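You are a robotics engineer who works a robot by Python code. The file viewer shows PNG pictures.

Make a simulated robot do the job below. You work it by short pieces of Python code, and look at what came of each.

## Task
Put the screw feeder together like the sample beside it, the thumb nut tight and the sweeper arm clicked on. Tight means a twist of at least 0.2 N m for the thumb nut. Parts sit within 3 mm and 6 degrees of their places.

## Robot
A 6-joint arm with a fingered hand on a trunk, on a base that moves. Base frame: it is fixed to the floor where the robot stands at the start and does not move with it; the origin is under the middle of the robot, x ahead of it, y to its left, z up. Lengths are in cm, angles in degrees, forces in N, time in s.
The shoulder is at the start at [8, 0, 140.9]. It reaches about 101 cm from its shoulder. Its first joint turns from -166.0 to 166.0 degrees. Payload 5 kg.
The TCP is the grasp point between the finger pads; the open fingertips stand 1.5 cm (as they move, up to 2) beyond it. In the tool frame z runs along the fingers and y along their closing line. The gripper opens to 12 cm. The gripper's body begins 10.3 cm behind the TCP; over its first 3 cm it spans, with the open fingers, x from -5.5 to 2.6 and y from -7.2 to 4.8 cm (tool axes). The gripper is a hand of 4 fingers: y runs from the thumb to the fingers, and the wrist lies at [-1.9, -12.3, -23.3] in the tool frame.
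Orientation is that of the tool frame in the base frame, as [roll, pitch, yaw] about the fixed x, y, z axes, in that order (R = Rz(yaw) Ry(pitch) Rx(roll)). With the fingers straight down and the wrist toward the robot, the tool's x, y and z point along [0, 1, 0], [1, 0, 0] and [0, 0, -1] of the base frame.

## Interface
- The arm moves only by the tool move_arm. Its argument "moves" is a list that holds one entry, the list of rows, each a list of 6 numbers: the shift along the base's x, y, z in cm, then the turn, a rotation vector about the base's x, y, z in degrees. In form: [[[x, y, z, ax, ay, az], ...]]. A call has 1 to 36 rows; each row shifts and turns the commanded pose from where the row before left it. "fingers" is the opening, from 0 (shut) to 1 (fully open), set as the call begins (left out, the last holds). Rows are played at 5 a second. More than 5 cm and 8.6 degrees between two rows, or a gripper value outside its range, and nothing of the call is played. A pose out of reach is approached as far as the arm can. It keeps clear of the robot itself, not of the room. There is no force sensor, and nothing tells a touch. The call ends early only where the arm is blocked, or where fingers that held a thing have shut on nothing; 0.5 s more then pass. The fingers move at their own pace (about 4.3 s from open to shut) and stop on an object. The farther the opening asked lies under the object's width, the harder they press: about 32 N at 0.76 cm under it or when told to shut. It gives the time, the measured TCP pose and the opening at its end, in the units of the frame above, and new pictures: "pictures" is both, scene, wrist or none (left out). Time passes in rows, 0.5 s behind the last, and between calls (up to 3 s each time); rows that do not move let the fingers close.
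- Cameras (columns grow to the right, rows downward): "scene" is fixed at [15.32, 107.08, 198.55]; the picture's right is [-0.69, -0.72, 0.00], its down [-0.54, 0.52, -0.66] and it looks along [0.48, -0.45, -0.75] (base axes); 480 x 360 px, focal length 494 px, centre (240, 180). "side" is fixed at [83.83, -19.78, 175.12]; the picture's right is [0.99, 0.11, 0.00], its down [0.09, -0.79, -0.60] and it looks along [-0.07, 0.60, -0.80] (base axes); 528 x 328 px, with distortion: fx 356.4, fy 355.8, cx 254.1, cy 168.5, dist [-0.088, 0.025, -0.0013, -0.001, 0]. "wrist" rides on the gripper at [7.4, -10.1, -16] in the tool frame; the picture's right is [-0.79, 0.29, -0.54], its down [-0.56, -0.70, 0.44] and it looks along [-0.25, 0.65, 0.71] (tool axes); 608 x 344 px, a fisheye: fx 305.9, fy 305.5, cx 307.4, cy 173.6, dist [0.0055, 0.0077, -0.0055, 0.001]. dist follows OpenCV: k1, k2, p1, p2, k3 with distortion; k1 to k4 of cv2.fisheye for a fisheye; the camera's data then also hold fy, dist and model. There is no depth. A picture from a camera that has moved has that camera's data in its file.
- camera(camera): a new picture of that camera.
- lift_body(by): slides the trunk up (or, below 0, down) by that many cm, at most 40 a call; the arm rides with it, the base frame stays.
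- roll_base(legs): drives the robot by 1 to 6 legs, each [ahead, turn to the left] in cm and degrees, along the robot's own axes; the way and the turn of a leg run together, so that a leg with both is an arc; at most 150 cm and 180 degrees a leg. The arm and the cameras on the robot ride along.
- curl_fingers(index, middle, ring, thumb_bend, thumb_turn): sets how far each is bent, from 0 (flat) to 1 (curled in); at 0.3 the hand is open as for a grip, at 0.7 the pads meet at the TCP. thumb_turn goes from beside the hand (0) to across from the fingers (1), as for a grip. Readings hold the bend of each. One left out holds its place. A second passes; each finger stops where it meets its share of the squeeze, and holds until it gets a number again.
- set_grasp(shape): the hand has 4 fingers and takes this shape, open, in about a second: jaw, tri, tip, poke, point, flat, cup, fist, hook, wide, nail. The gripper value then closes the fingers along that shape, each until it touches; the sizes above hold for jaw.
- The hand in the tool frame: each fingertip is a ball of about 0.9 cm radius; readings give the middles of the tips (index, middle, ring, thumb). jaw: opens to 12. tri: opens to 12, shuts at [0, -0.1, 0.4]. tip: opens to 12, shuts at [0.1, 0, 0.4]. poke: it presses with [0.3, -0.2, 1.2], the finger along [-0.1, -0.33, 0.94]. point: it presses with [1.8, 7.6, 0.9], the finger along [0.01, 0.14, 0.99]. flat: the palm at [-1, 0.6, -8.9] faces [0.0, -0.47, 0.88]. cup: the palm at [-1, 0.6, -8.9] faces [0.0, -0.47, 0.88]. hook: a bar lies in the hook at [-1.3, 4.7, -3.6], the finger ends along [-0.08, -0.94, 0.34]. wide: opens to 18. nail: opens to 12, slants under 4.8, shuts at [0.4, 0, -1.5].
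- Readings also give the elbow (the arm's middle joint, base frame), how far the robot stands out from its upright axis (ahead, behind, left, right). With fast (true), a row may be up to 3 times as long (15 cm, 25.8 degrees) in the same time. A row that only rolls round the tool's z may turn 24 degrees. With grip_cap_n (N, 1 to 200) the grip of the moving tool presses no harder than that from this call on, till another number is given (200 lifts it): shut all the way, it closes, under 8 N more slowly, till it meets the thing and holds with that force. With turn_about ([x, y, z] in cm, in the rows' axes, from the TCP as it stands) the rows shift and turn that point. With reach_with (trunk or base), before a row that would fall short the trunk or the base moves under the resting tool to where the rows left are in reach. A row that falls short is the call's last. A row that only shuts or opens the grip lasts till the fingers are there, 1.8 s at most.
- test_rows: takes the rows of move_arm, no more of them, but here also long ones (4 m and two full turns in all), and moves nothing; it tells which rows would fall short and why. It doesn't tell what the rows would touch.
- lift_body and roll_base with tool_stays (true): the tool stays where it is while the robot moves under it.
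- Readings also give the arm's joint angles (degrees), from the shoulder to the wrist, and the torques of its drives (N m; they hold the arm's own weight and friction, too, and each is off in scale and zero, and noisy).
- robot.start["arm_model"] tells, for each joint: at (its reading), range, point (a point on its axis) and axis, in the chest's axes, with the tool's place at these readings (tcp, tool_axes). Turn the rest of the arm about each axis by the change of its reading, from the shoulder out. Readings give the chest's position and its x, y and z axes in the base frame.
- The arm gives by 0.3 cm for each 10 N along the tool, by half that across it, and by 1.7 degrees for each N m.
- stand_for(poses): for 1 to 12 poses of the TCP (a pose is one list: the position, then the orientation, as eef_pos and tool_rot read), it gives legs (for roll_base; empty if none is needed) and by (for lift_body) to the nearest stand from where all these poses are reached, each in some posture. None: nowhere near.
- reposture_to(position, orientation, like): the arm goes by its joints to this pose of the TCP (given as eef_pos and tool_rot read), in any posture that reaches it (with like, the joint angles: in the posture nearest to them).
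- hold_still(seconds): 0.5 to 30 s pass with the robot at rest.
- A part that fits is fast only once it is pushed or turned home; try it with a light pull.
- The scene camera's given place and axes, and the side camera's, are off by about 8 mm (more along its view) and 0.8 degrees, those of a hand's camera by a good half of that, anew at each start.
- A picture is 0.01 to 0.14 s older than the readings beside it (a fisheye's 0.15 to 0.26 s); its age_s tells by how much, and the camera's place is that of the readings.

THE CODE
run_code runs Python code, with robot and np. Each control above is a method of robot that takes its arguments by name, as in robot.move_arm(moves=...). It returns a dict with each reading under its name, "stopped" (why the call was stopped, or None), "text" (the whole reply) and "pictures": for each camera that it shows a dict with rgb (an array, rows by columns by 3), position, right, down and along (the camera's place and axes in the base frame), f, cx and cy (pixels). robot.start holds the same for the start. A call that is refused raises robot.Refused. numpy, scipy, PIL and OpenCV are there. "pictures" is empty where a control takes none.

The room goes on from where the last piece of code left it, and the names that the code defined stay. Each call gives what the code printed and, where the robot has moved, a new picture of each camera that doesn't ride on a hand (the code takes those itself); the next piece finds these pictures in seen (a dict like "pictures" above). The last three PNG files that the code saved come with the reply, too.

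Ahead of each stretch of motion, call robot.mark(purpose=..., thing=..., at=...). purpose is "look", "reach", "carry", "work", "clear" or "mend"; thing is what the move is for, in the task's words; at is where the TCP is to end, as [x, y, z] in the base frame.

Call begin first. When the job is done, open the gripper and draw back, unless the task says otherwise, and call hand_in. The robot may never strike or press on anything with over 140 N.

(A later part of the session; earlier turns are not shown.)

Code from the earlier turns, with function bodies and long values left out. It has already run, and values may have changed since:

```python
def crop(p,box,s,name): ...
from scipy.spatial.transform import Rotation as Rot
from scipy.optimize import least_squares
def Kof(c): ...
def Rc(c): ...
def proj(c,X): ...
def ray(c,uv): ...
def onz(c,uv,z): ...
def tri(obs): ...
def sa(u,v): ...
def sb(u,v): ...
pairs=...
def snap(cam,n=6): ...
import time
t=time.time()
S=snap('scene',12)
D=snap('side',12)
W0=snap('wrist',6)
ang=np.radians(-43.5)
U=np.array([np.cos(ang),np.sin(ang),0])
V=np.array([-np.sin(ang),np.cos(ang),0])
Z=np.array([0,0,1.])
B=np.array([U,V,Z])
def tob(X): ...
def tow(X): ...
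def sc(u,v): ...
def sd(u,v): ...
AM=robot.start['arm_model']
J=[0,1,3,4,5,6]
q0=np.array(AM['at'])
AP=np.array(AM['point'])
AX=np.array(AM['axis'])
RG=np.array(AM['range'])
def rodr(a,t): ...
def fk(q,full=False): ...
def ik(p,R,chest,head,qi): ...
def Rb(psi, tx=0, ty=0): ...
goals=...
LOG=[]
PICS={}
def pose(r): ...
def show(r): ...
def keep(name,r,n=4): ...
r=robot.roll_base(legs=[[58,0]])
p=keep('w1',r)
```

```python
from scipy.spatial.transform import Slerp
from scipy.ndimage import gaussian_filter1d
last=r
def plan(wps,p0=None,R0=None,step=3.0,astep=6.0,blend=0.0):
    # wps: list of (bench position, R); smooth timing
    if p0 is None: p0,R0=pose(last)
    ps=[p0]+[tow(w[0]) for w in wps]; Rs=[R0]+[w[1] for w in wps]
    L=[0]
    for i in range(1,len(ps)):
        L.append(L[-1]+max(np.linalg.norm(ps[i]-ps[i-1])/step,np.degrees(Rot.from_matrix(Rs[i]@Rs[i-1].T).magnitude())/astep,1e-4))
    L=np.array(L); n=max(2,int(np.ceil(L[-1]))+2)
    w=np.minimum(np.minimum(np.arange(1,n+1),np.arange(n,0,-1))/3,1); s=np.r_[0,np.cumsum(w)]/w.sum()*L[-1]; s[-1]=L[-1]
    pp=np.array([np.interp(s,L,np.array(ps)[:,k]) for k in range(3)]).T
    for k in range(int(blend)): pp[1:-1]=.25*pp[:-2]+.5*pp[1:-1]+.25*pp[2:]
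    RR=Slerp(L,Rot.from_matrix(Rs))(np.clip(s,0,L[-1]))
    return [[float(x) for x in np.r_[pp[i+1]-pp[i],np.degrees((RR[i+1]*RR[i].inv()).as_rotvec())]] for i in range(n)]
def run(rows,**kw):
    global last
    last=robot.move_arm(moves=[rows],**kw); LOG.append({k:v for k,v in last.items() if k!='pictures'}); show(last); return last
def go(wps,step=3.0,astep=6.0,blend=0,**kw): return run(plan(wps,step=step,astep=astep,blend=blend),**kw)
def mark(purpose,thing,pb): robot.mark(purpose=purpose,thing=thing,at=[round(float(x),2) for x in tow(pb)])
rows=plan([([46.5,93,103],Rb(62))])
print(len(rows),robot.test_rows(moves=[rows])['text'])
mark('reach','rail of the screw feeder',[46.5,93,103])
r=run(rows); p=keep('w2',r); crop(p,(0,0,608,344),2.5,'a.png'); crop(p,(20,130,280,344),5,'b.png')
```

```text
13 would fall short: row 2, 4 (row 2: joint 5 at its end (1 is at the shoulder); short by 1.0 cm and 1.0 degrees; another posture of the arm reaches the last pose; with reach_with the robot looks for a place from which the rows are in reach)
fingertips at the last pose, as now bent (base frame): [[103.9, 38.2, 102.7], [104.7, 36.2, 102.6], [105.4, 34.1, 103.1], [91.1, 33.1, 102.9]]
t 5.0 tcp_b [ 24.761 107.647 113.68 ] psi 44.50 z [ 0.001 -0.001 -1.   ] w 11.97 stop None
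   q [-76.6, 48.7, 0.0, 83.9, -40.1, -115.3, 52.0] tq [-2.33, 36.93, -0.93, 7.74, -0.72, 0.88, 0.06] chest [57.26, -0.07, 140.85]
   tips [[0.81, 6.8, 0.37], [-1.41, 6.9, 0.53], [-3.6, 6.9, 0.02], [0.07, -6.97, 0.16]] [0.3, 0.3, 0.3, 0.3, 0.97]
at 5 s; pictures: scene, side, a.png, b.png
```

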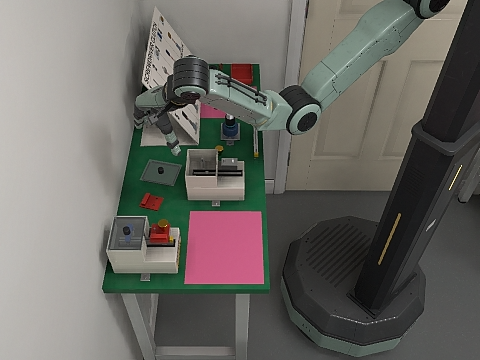

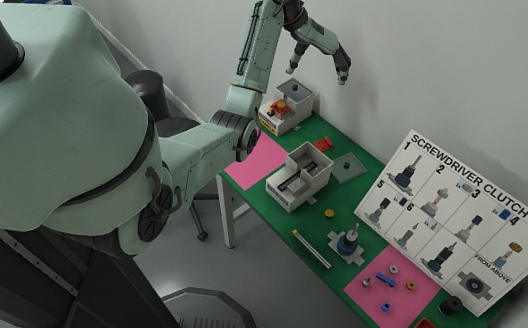

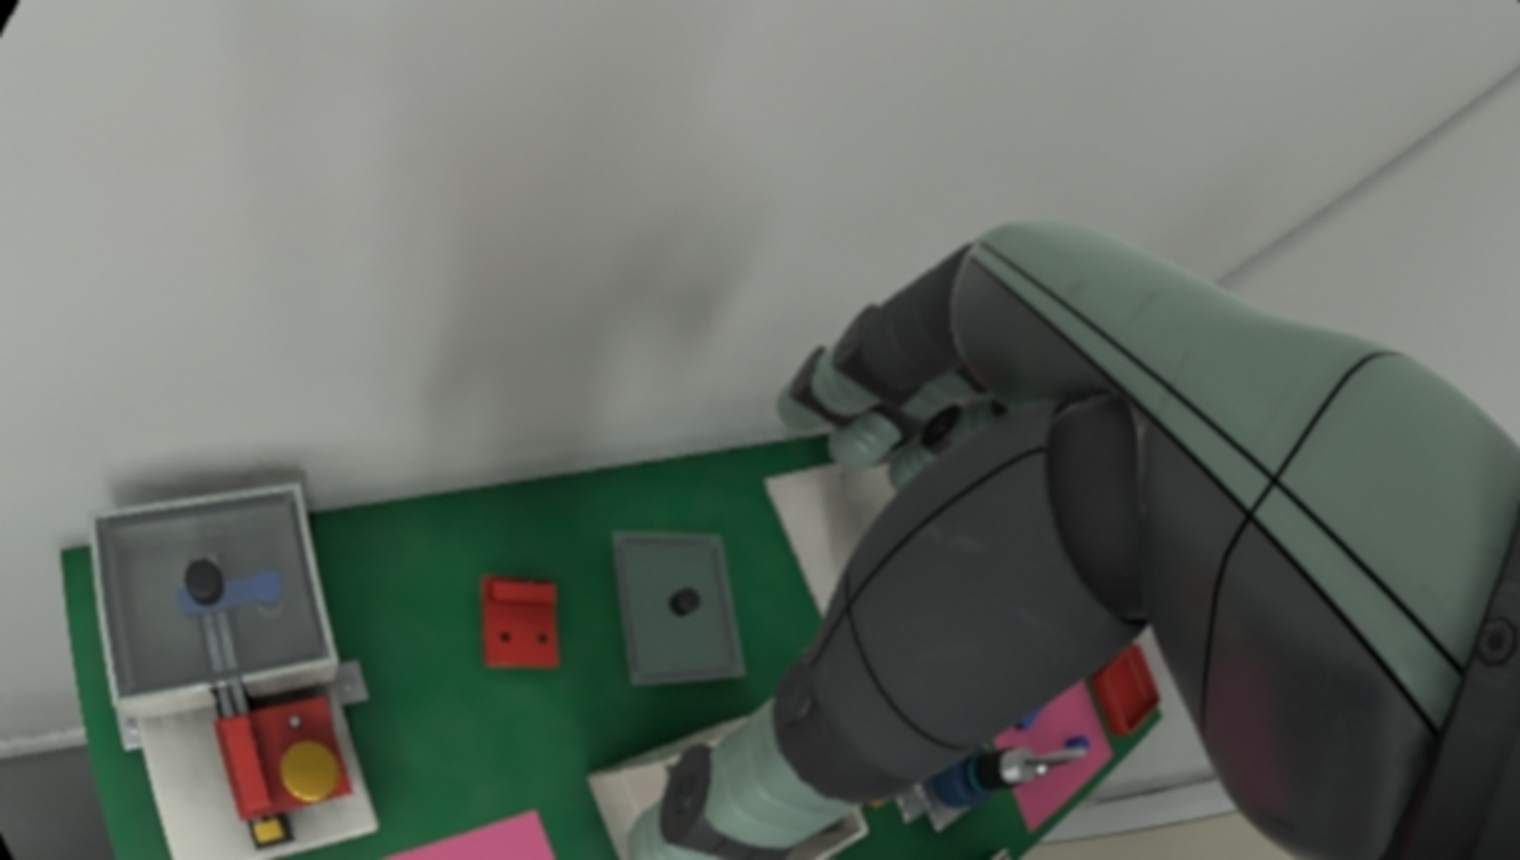

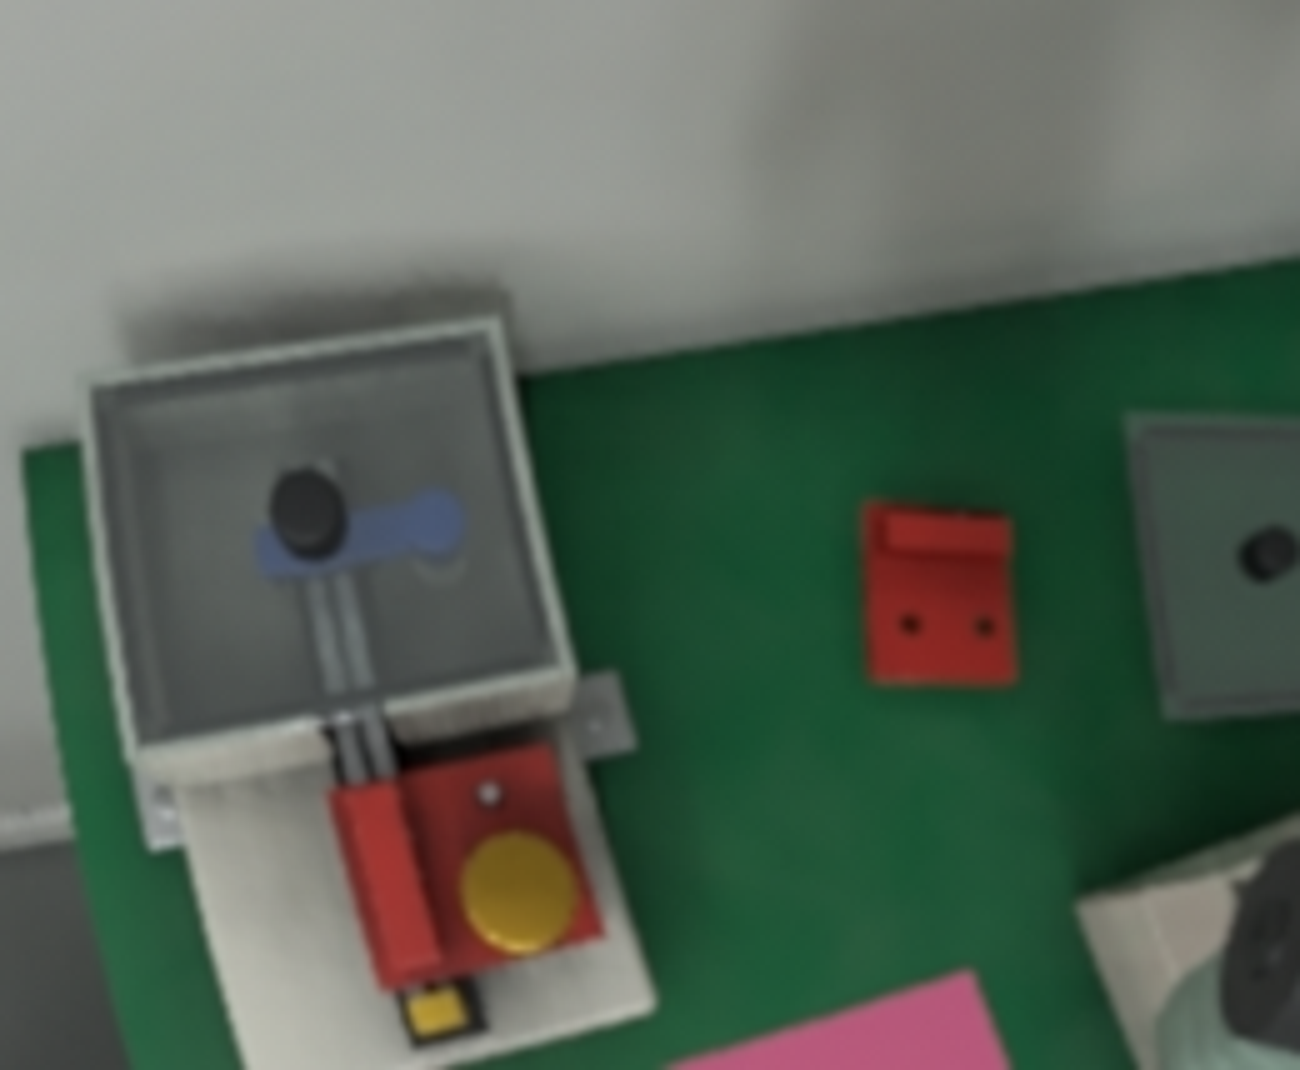

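```python
def ok(rows,**kw):
    t=robot.test_rows(moves=[rows],**kw)['text']
    if 'would fall short' in t and 'would fall short: no' not in t: print(t); return False
    print(t.split('\n')[0]); return True
def go(wps,step=3.0,astep=6.0,blend=0,**kw):
    rows=plan(wps,step=step,astep=astep,blend=blend)
    if not ok(rows): raise RuntimeError('short')
    return run(rows,**kw)
r=go([([29,106,106],Rb(55)),([46.5,93,102.5],Rb(64))],blend=1)
p=keep('w3',r); crop(p,(0,0,608,344),2.5,'a.png'); crop(p,(20,130,280,344),5,'b.png')
```

```text
every row is in reach
t 8.2 tcp_b [ 46.459  92.917 102.65 ] psi 63.90 z [-0.006  0.009 -1.   ] w 11.97 stop None
   q [-54.2, 11.8, 0.0, 129.4, -20.1, -107.6, 21.7] tq [-3.06, 21.5, -1.14, 7.5, -0.36, 1.25, 0.09] chest [57.25, -0.09, 140.85]
   tips [[0.81, 6.8, 0.37], [-1.41, 6.9, 0.53], [-3.6, 6.9, 0.02], [0.07, -6.97, 0.16]] [0.3, 0.3, 0.3, 0.3, 0.97]
at 8 s; pictures: scene, side, a.png, b.png
```

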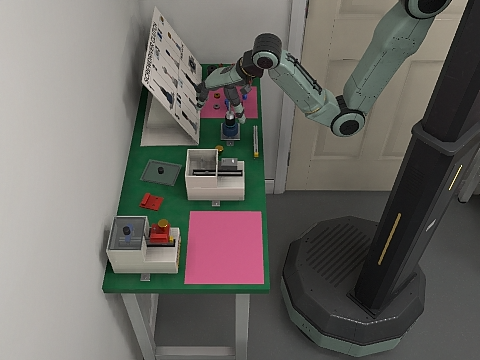

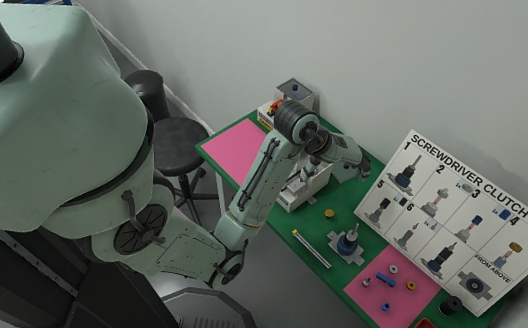

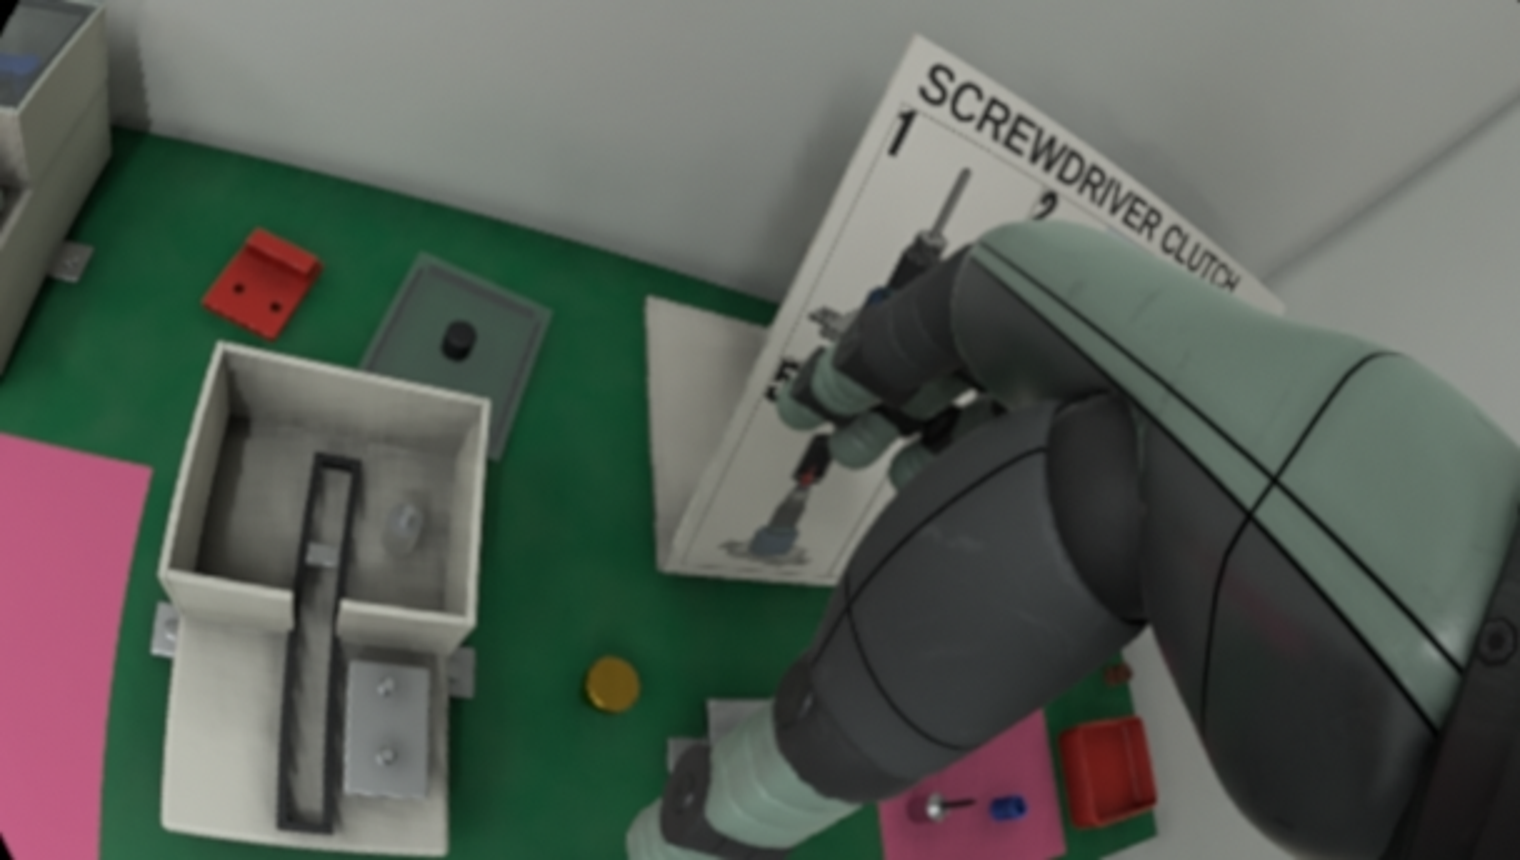

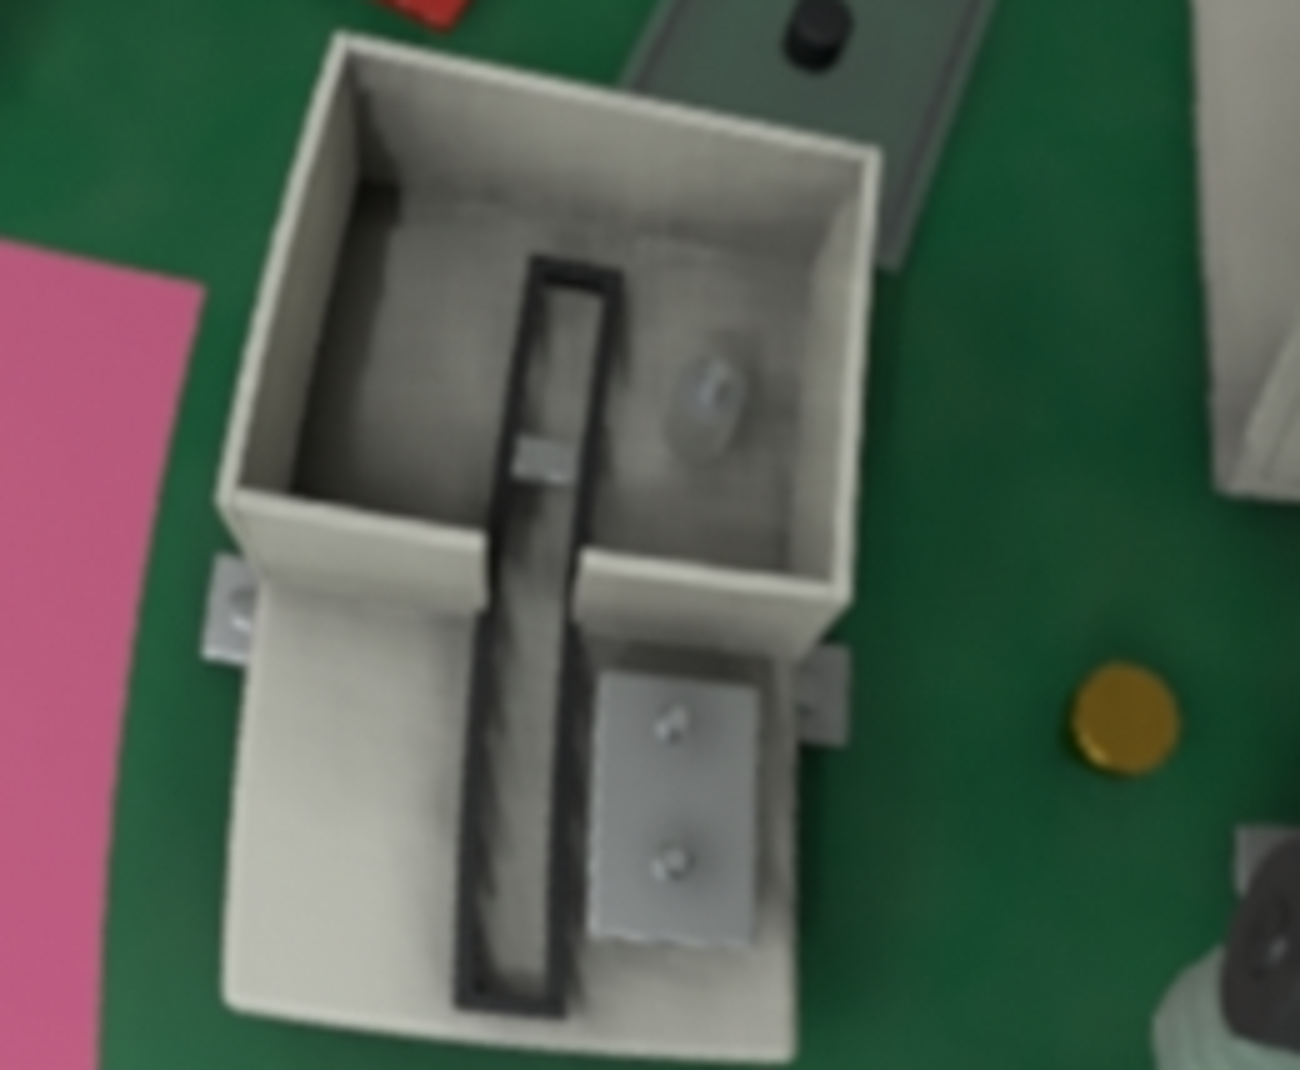

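```python
mark('reach','rail of the screw feeder',[54,81.5,97])
last=robot.set_grasp(shape='tri'); show(last)
r=go([([50,83,101.5],Rb(82)),([54,81.5,97],Rb(90))],blend=1,step=2,fingers=0.33)
p=keep('w4',r); crop(p,(0,0,608,344),2.5,'a.png')
```

```text
t 9.1 tcp_b [ 46.431  92.932 102.66 ] psi 63.90 z [-0.004  0.008 -1.   ] w 11.85 stop None
   q [-54.2, 11.9, 0.0, 129.3, -20.2, -107.7, 21.7] tq [-1.75, 20.87, -1.05, 7.53, -0.25, 1.35, 0.05] chest [57.24, -0.1, 140.85]
   tips [[1.11, 6.82, 0.44], [-1.07, 6.87, 0.59], [-3.3, -0.81, -6.3], [0.07, -6.97, 0.16]] [0.31, 0.3, 0.94, 0.3, 0.97]
every row is in reach
t 11.7 tcp_b [54.22  81.644 96.89 ] psi 90.20 z [-0.002 -0.005 -1.   ] w 3.95 stop None
   q [-27.8, -7.7, 0.0, 140.4, 11.5, -97.3, -14.2] tq [-3.0, 10.79, -1.38, 9.13, 0.28, 1.32, 0.09] chest [57.26, -0.1, 140.85]
   tips [[1.08, 2.8, 0.45], [-1.09, 2.77, 0.57], [-3.25, -0.8, -6.5], [0.03, -2.94, 0.46]] [0.57, 0.57, 0.95, 0.57, 1.0]
at 12 s; pictures: scene, side, a.png
```

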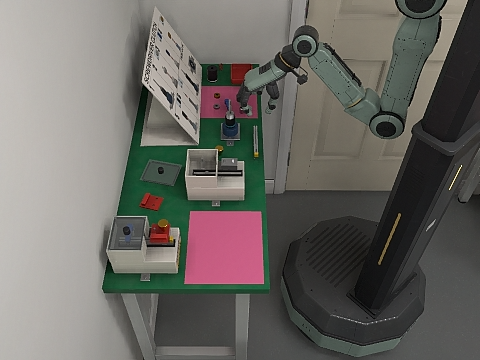

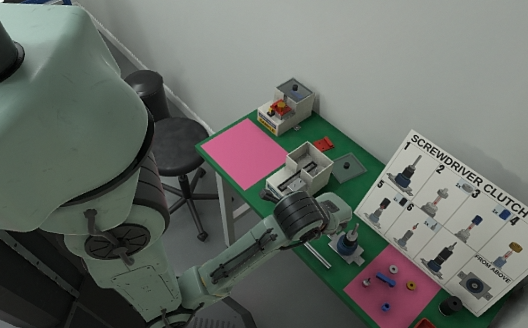

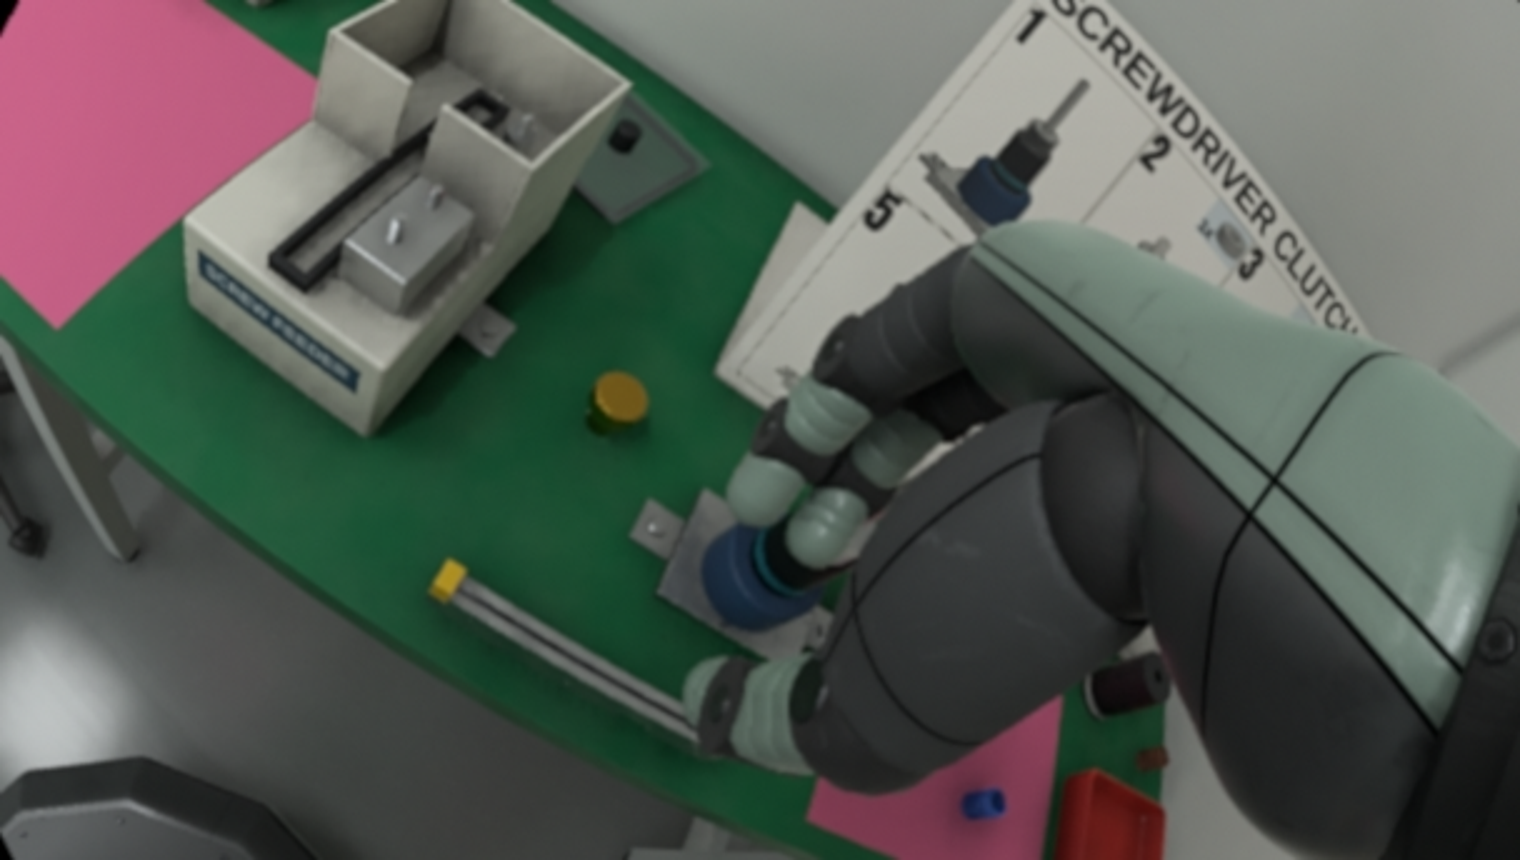

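```python
PICS['S']=S; PICS['D']=D
def s25(u,v): return (u/2.5-.5,v/2.5-.5)
def s2(u,v): return (u/2-.5,v/2-.5)
OBS={
'hBL':{'S':sa(541,279),'D':sb(465,456),'w1':s25(612,775),'w2':s25(588,778),'w3':s25(219,342)},
'hBR':{'S':sa(554,114),'D':sb(623,581),'w3':s25(491,400),'w4':s25(632,85)},
'hFR':{'S':sa(738,114),'D':sb(496,682),'w3':s25(475,625),'w4':s25(531,170)},
'hFL':{'S':sa(735,281),'D':sb(338,541),'w3':s25(159,574),'w4':s25(331,31)},
'dFL':{'S':sa(897,348),'D':sb(216,688),'w3':s25(162,828),'w4':s25(184,220)},
'dFR':{'S':sa(894,186),'D':sb(361,823),'w3':s25(448,856),'w4':s25(382,371)},
'mFR':{'S':sa(997,489),'D':sb(88,753),'w4':s25(58,329)},
'mBR':{'S':sa(571,487),'w1':s25(560,810),'w2':s25(537,811),'w3':s25(153,468),'w0':s2(643,223)},
'mBL':{'S':sa(536,922),'D':sb(106,319),'w0':s2(485,223)},
'mFL':{'S':sa(1015,923),'D':s25(501,365),'w0':s2(550,399)},
'sBL':{'S':sa(68,722),'D':sb(379,73),'w1':s25(122,541),'w2':s25(91,516)},
'sBR':{'S':sa(113,518),'D':sb(508,167),'w1':s25(326,502),'w2':s25(301,483)},
'sFR':{'S':sa(314,518),'D':sb(400,233),'w1':s25(372,676),'w2':s25(338,662)},
'h1':{'S':sa(351,451),'D':sb(538,469),'w1':s25(526,640),'w2':s25(505,637),'w3':s25(239,289)},
'h2':{'S':sa(371,411),'D':sb(559,500),'w1':s25(562,640),'w2':s25(543,638),'w3':s25(276,307)},
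'l1':{'S':sa(328,176),'D':sb(824,633),'w1':s25(733,535),'w2':s25(722,535),'w3':s25(553,312),'w4':s25(711,164)},
'l4':{'S':sa(270,298),'D':sb(728,523),'w1':s25(627,534),'w2':s25(612,531),'w3':s25(420,252)},
'nut':{'S':sa(745,108),'D':sb(597,886),'w3':s25(613,683),'w4':s25(622,397)},
'pb':{'S':sa(274,97),'w1':s25(772,480),'w2':s25(765,480),'w3':s25(647,296)},
'pt':{'S':s25(355,207),'D':s25(1030,323),'w3':s25(918,34)},
'm2':{'S':sc(792,611),'D':sd(441,662),'w4':s25(807,819)},
}
for k in ['w0','w1','w2','w3','w4']:
    c=PICS[k]; print(k,c['tR'].T@(c['position']-c['tp']), np.degrees(Rot.from_matrix(Rc(c)@c['tR']).as_rotvec()))
CAL={'he':np.zeros(6),'S':np.zeros(6),'D':np.zeros(6)}
def adj(c,d):
    R=Rc(c); c2={k:v for k,v in c.items()}; c2['position']=c['position']+R.T@d[:3]
    R2=Rot.from_rotvec(np.radians(d[3:])).as_matrix().T@R; c2['right'],c2['down'],c2['along']=R2; return c2
def cam(k,cal=None):
    cal=cal or CAL; c=PICS[k]
    if k[0] in 'SD': c=adj(c,cal[k[0]])
    else: c=adj(c,cal['he']+cal.get(k,0))
    c['position']=tob(c['position'])
    for a in ('right','down','along'): c[a]=tob(c[a])
    return c
names=list(OBS); wk=['w0','w1','w2','w3','w4']
X0=np.array([tri([(cam(k),np.array(uv)) for k,uv in OBS[n].items()])[0] for n in names])
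def unpack(x):
    cal={'he':x[:6],'S':x[6:12],'D':x[12:18]}
    for i,k in enumerate(wk): cal[k]=x[18+6*i:24+6*i]
    return cal,x[18+6*len(wk):].reshape(-1,3)
def res(x):
    cal,X=unpack(x); cs={k:cam(k,cal) for k in wk+['S','D']}; o=[]
    for n,Xi in zip(names,X):
        for k,uv in OBS[n].items(): o+=list((proj(cs[k],Xi)[0]-uv)/.4)
    o+=list(cal['he']/.35)+list(cal['S']/.7)+list(cal['D']/.7)
    for k in wk: o+=list(cal[k]/np.array([.04]*3+[.08]*3))
    return np.array(o)
s=least_squares(res,np.r_[np.zeros(18+6*len(wk)),X0.ravel()],loss='soft_l1')
CAL,X=unpack(s.x); print(CAL, np.sqrt(np.mean(s.fun**2)))
sig=np.sqrt(np.diag(np.linalg.inv(s.jac.T@s.jac))); print(sig[:18])
for n,Xi in zip(names,X): print(n,Xi)
```

```text
w0 [  7.53  -9.9  -15.91] [  34.909  -47.955 -140.539]
w1 [  7.481  -9.89  -15.993] [  34.796  -47.971 -140.611]
w2 [  7.419 -10.072 -16.143] [  34.648  -48.13  -140.744]
w3 [  7.487  -9.944 -16.088] [  34.804  -47.912 -140.712]
w4 [  7.526 -10.062 -15.954] [  35.044  -48.052 -140.548]
{'he': array([ 0.427, -0.019,  0.367, -0.063,  0.008,  0.253]), 'S': array([ 0.402, -0.538,  0.099, -0.426,  0.017, -0.089]), 'D': array([ 0.103,  0.366, -0.124,  0.042,  0.531, -0.156]), 'w0': array([-0.012,  0.009, -0.002, -0.044, -0.06 , -0.005]), 'w1': array([-0.002,  0.02 , -0.031, -0.247, -0.046, -0.059]), 'w2': array([ 0.003, -0.014,  0.053,  0.052,  0.023,  0.014]), 'w3': array([-0.008,  0.017,  0.043,  0.011,  0.025, -0.003]), 'w4': array([ 0.026, -0.044, -0.052,  0.081,  0.05 ,  0.069])} 4.718266877251507
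[0.333 0.235 0.327 0.171 0.172 0.196 0.534 0.63  0.475 0.251 0.213 0.202 0.452 0.471 0.415 0.233 0.239 0.202]
hBL [ 27.278 103.873  90.732]
hBR [ 41.157 103.236  93.092]
hFR [41.123 94.213 93.083]
hFL [30.17  94.285 93.095]
dFL [30.252 86.273 87.945]
dFR [41.039 86.216 88.046]
mFR [26.149 81.324 82.067]
mBR [ 26.179 102.27   82.29 ]
mBL [  2.303 102.322  82.237]
mFL [ 2.277 81.274 82.194]
sBL [  5.441 120.965  93.422]
sBR [ 16.232 121.158  93.234]
sFR [ 16.213 112.241  93.231]
h1 [ 27.927 113.26   82.747]
h2 [ 30.338 112.572  82.806]
l1 [ 46.336 116.453  83.22 ]
l4 [ 37.701 118.585  83.036]
nut [49.564 94.276 84.738]
pb [ 52.988 120.344  82.498]
pt [ 53.284 116.035 108.752]
m2 [67.185 81.372 81.897]
at 12 s; pictures: none, as the robot has not moved
```

```python
del OBS['hBL']['w1'], OBS['hBL']['w2']
s=least_squares(res,s.x,loss='soft_l1')
CAL,X=unpack(s.x); print(CAL, np.sqrt(np.mean(s.fun**2)))
for n,Xi in zip(names,X): print(n,Xi,{k:np.round(proj(cam(k),Xi)[0]-uv,1).tolist() for k,uv in OBS[n].items()})
for i in range(3):
    w=robot.camera(camera='wrist'); c=w['pictures']['wrist']; print(w['taken'],c['position'],c['along'],c['age_s'])
print(PICS['w4']['position'])
crop(PICS['w4'],(65,0,265,180),6,'a.png'); crop(PICS['w4'],(160,130,340,320),6,'b.png')
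```

```text
{'he': array([ 0.466,  0.005,  0.365, -0.072, -0.011,  0.352]), 'S': array([ 0.439, -0.661,  0.104, -0.467,  0.008, -0.057]), 'D': array([ 0.201,  0.476, -0.162,  0.094,  0.49 , -0.101]), 'w0': array([-0.013,  0.005, -0.002, -0.022, -0.07 , -0.008]), 'w1': array([-0.004,  0.025, -0.037, -0.246, -0.03 , -0.041]), 'w2': array([ 0.004, -0.01 ,  0.039,  0.055,  0.04 ,  0.022]), 'w3': array([-0.002,  0.011,  0.076, -0.006,  0.013, -0.005]), 'w4': array([ 0.019, -0.037, -0.05 ,  0.074,  0.035,  0.049])} 0.7007819435745529
hBL [ 30.236 103.168  93.194] {'S': [-0.0, 0.0], 'D': [-0.0, -0.1], 'w3': [0.0, 0.0]}
hBR [ 41.199 103.229  93.093] {'S': [0.2, 0.0], 'D': [0.2, 0.7], 'w3': [-0.1, -0.1], 'w4': [-0.0, -0.1]}
hFR [41.155 94.209 93.08 ] {'S': [-0.2, 0.1], 'D': [-0.0, -0.2], 'w3': [-0.2, 0.2], 'w4': [0.3, 0.0]}
hFL [30.202 94.294 93.106] {'S': [-1.1, -0.1], 'D': [0.1, 0.2], 'w3': [0.2, -0.0], 'w4': [-0.6, -0.1]}
dFL [30.267 86.282 87.949] {'S': [0.0, 0.2], 'D': [-0.2, -0.1], 'w3': [0.9, -0.2], 'w4': [-0.4, -0.1]}
dFR [41.057 86.216 88.033] {'S': [0.5, -0.1], 'D': [0.3, 0.9], 'w3': [-0.2, -0.0], 'w4': [0.0, -0.1]}
mFR [26.158 81.324 82.088] {'S': [0.1, 0.0], 'D': [-0.1, 0.0], 'w4': [0.1, -0.0]}
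mBR [ 26.187 102.273  82.298] {'S': [0.2, -0.0], 'w1': [0.3, -0.1], 'w2': [-0.2, -0.3], 'w3': [-0.2, 0.2], 'w0': [0.0, -0.0]}
mBL [  2.322 102.324  82.271] {'S': [0.0, -0.2], 'D': [0.1, -0.1], 'w0': [-0.1, 0.1]}
mFL [ 2.275 81.276 82.213] {'S': [0.0, -0.2], 'D': [0.0, -0.0], 'w0': [-0.1, 0.0]}
sBL [  5.468 120.972  93.465] {'S': [0.7, 0.0], 'D': [-0.1, 0.0], 'w1': [-0.6, -0.1], 'w2': [0.5, -0.1]}
sBR [ 16.253 121.154  93.26 ] {'S': [-0.3, -0.1], 'D': [0.4, -0.0], 'w1': [0.1, -0.0], 'w2': [-0.2, 0.3]}
sFR [ 16.222 112.236  93.256] {'S': [-0.1, -0.1], 'D': [-0.0, 0.1], 'w1': [-0.2, 0.1], 'w2': [0.2, -0.1]}
h1 [ 27.948 113.267  82.744] {'S': [0.0, 0.4], 'D': [-0.2, 0.1], 'w1': [-0.1, 0.4], 'w2': [0.2, -0.2], 'w3': [0.1, -0.2]}
h2 [ 30.359 112.576  82.803] {'S': [-0.1, 0.5], 'D': [0.1, -0.1], 'w1': [0.1, 0.5], 'w2': [-0.0, -0.1], 'w3': [0.1, -0.1]}
l1 [ 46.37  116.431  83.209] {'S': [0.2, -0.2], 'D': [-0.1, -0.1], 'w1': [-0.1, 0.0], 'w2': [-0.1, 0.1], 'w3': [-0.2, -0.2], 'w4': [0.7, 0.3]}
l4 [ 37.729 118.573  83.038] {'S': [-0.2, 0.2], 'D': [-0.1, -0.3], 'w1': [-0.1, 0.1], 'w2': [0.2, 0.1], 'w3': [0.2, 0.0]}
nut [49.589 94.268 84.716] {'S': [0.0, 0.5], 'D': [-0.1, 0.2], 'w3': [0.2, 0.0], 'w4': [0.0, -0.2]}
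pb [ 53.021 120.313  82.492] {'S': [0.1, -0.3], 'w1': [0.3, -0.4], 'w2': [-0.1, -0.0], 'w3': [-0.3, 0.2]}
pt [ 53.364 116.014 108.734] {'S': [-0.0, -1.5], 'D': [-0.0, -0.2], 'w3': [-0.1, 0.1]}
m2 [67.209 81.343 81.859] {'S': [-0.3, 0.2], 'D': [-0.1, -0.1], 'w4': [0.1, 0.1]}
 [ 83.23  19.78 112.91] [ 0.63   0.299 -0.717] 0.206
 [ 83.23  19.78 112.91] [ 0.63   0.299 -0.717] 0.206
 [ 83.23  19.78 112.91] [ 0.63   0.299 -0.717] 0.206
[ 83.23  19.78 112.91]
at 12 s; pictures: a.png, b.png
```

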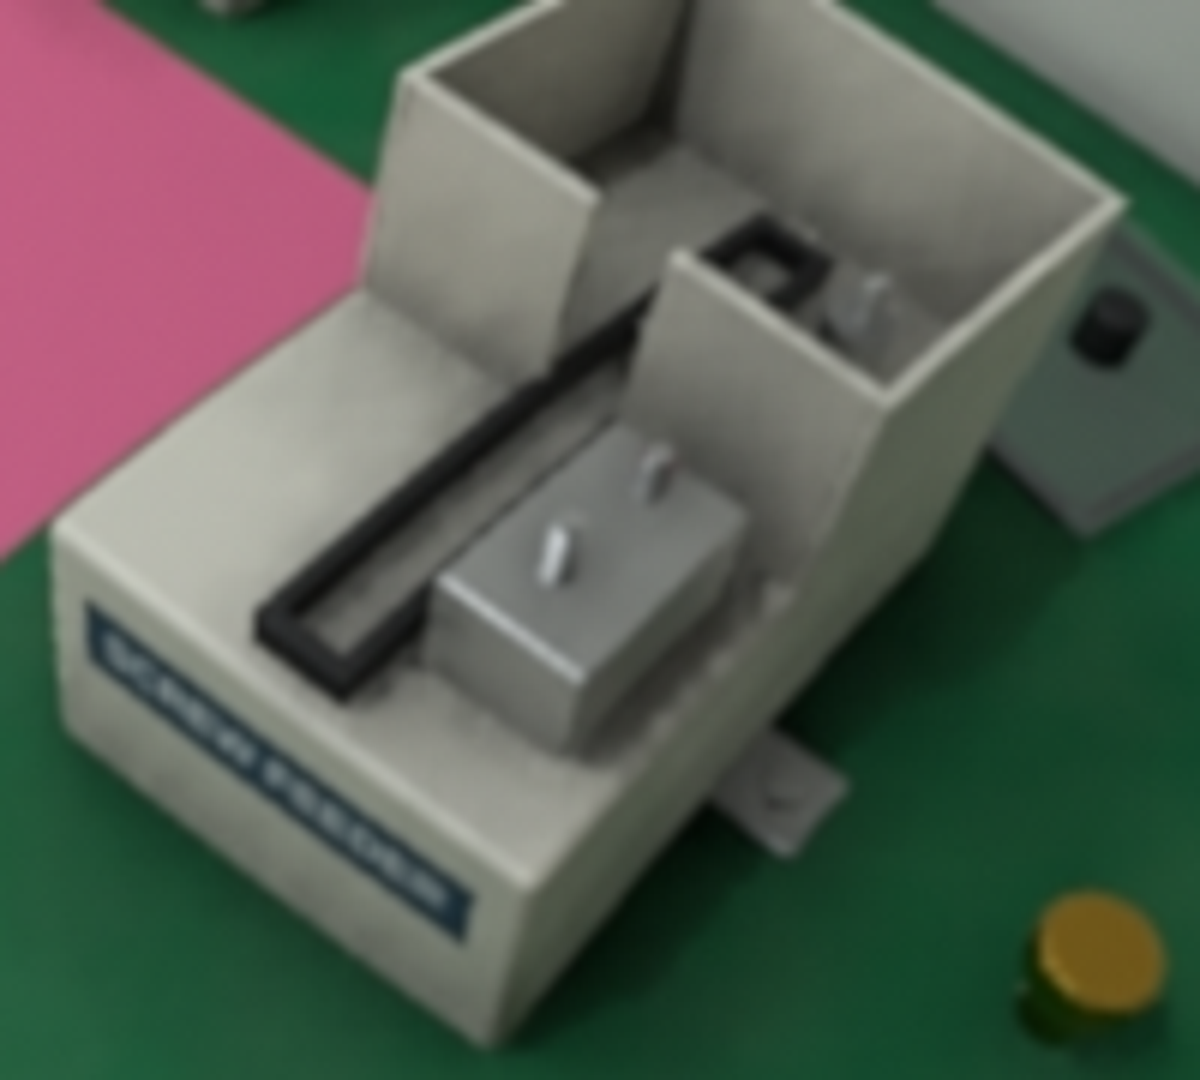

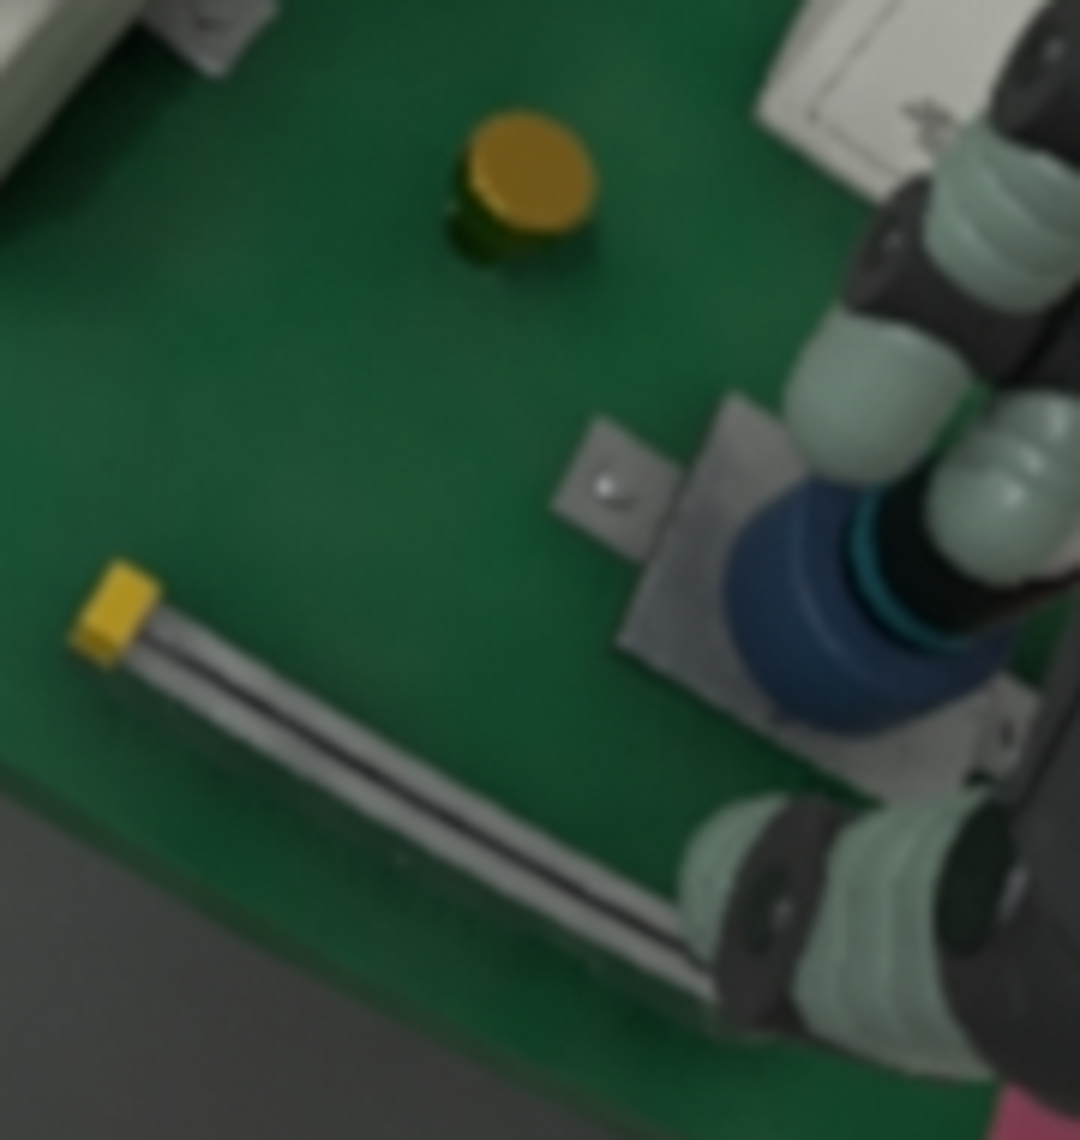

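```python
def a4(u,v): return np.array((65+u/6-.5,v/6-.5))
def b4(u,v): return np.array((160+u/6-.5,130+v/6-.5))
def b3(u,v): return np.array((20+u/5-.5,130+v/5-.5))
c3,c4,cS,cD=cam('w3'),cam('w4'),cam('S'),cam('D')
F0=np.array([35.67,94.73,82.1])
for n,(a,b) in {'blkFL':((589,935),(438,577)),'blkFR':((753,946),(584,680)),'blkBR':((758,686),(747,512)),'blkBL':((597,673),(625,422)),
 'chFL':((456,1008),(256,612)),'chFR':((565,1017),(347,672)),'chBL':((531,255),(764,212)),'chBR':((624,269),(833,258)),
 'slotL':((487,540),(598,207)),'slotR':((582,556),(672,258)),'stud':((668,862),(566,524)),'pin':((671,716),(660,455)),'shaft':((714,375),(880,282))}.items():
    X,e=tri([(c3,b3(*a)),(c4,a4(*b))]); print(n,X-F0,e)
for n,p in {'blk bottom':(567,757),'ch bottom':(343,702)}.items(): print(n,onz(c4,a4(*p),88.1)-F0)
for p in [(518,436),(573,442),(512,478),(568,485)]: print('key',onz(c3,b3(*p),88.5)-F0)
print('yellow',tri([(c4,b4(121,602)),(cS,np.array(sc(777,930))),(cD,np.array(sd(101,256)))]))
print('end',tri([(cS,np.array(sc(768,684))),(cD,np.array(sd(347,507)))]))
for p in [(165,603),(122,663),(680,900),(700,995),(145,640),(690,955)]: print(onz(c4,b4(*p),84.1))
crop(D,(285,220,345,280),16,'a.png'); crop(S,(240,118,272,166),20,'b.png'); crop(D,(250,70,325,140),14,'c.png')
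```

```text
blkFL [ 1.421 -6.364  8.223] [array([ 0.5, -0.3]), array([-0.5, -0. ])]
blkFR [ 4.358 -6.338  8.218] [array([ 0.6, -0.3]), array([-0.7, -0. ])]
blkBR [ 4.327 -1.614  8.29 ] [array([-0.,  0.]), array([0., 0.])]
blkBL [ 1.461 -1.639  8.301] [array([ 1.5, -0.8]), array([-1.5, -0.1])]
chFL [-0.984 -7.892  6.751] [array([ 0.3, -0.2]), array([-0.4, -0. ])]
chFR [ 1.006 -7.87   6.918] [array([ 0.2, -0.1]), array([-0.2, -0. ])]
chBL [-0.97   6.911  6.843] [array([ 0.4, -0.2]), array([-0.4, -0. ])]
chBR [0.972 6.913 6.909] [array([-0.2,  0.1]), array([0.2, 0. ])]
slotL [-0.818 -0.293 10.846] [array([-0.1,  0. ]), array([0.1, 0. ])]
slotR [ 0.836 -0.301 10.829] [array([ 0.1, -0. ]), array([-0.1, -0. ])]
stud [ 2.716 -5.049  9.422] [array([ 0.6, -0.3]), array([-0.6, -0. ])]
pin [ 2.731 -2.441  9.049] [array([ 0.7, -0.4]), array([-0.7, -0. ])]
shaft [3.    3.938 9.412] [array([ 0.6, -0.3]), array([-0.6, -0. ])]
blk bottom [ 4.426 -6.13   6.   ]
ch bottom [ 0.959 -7.779  6.   ]
key [-0.676  3.147  6.4  ]
key [0.462 3.215 6.4  ]
key [-0.679  2.267  6.4  ]
key [0.469 2.312 6.4  ]
yellow (array([47.355, 82.294, 84.733]), [array([-0.2,  0.3]), array([0.2, 0.1]), array([ 0.3, -0.2])])
end (array([60.975, 82.329, 83.9  ]), [array([0.1, 0. ]), array([ 0.1, -0.1])])
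[47.991 82.969 84.1  ]
[47.886 81.677 84.1  ]
[58.218 83.094 84.1  ]
[59.21  81.684 84.1  ]
[48.018 82.229 84.1  ]
[58.767 82.264 84.1  ]
at 12 s; pictures: a.png, b.png, c.png
```

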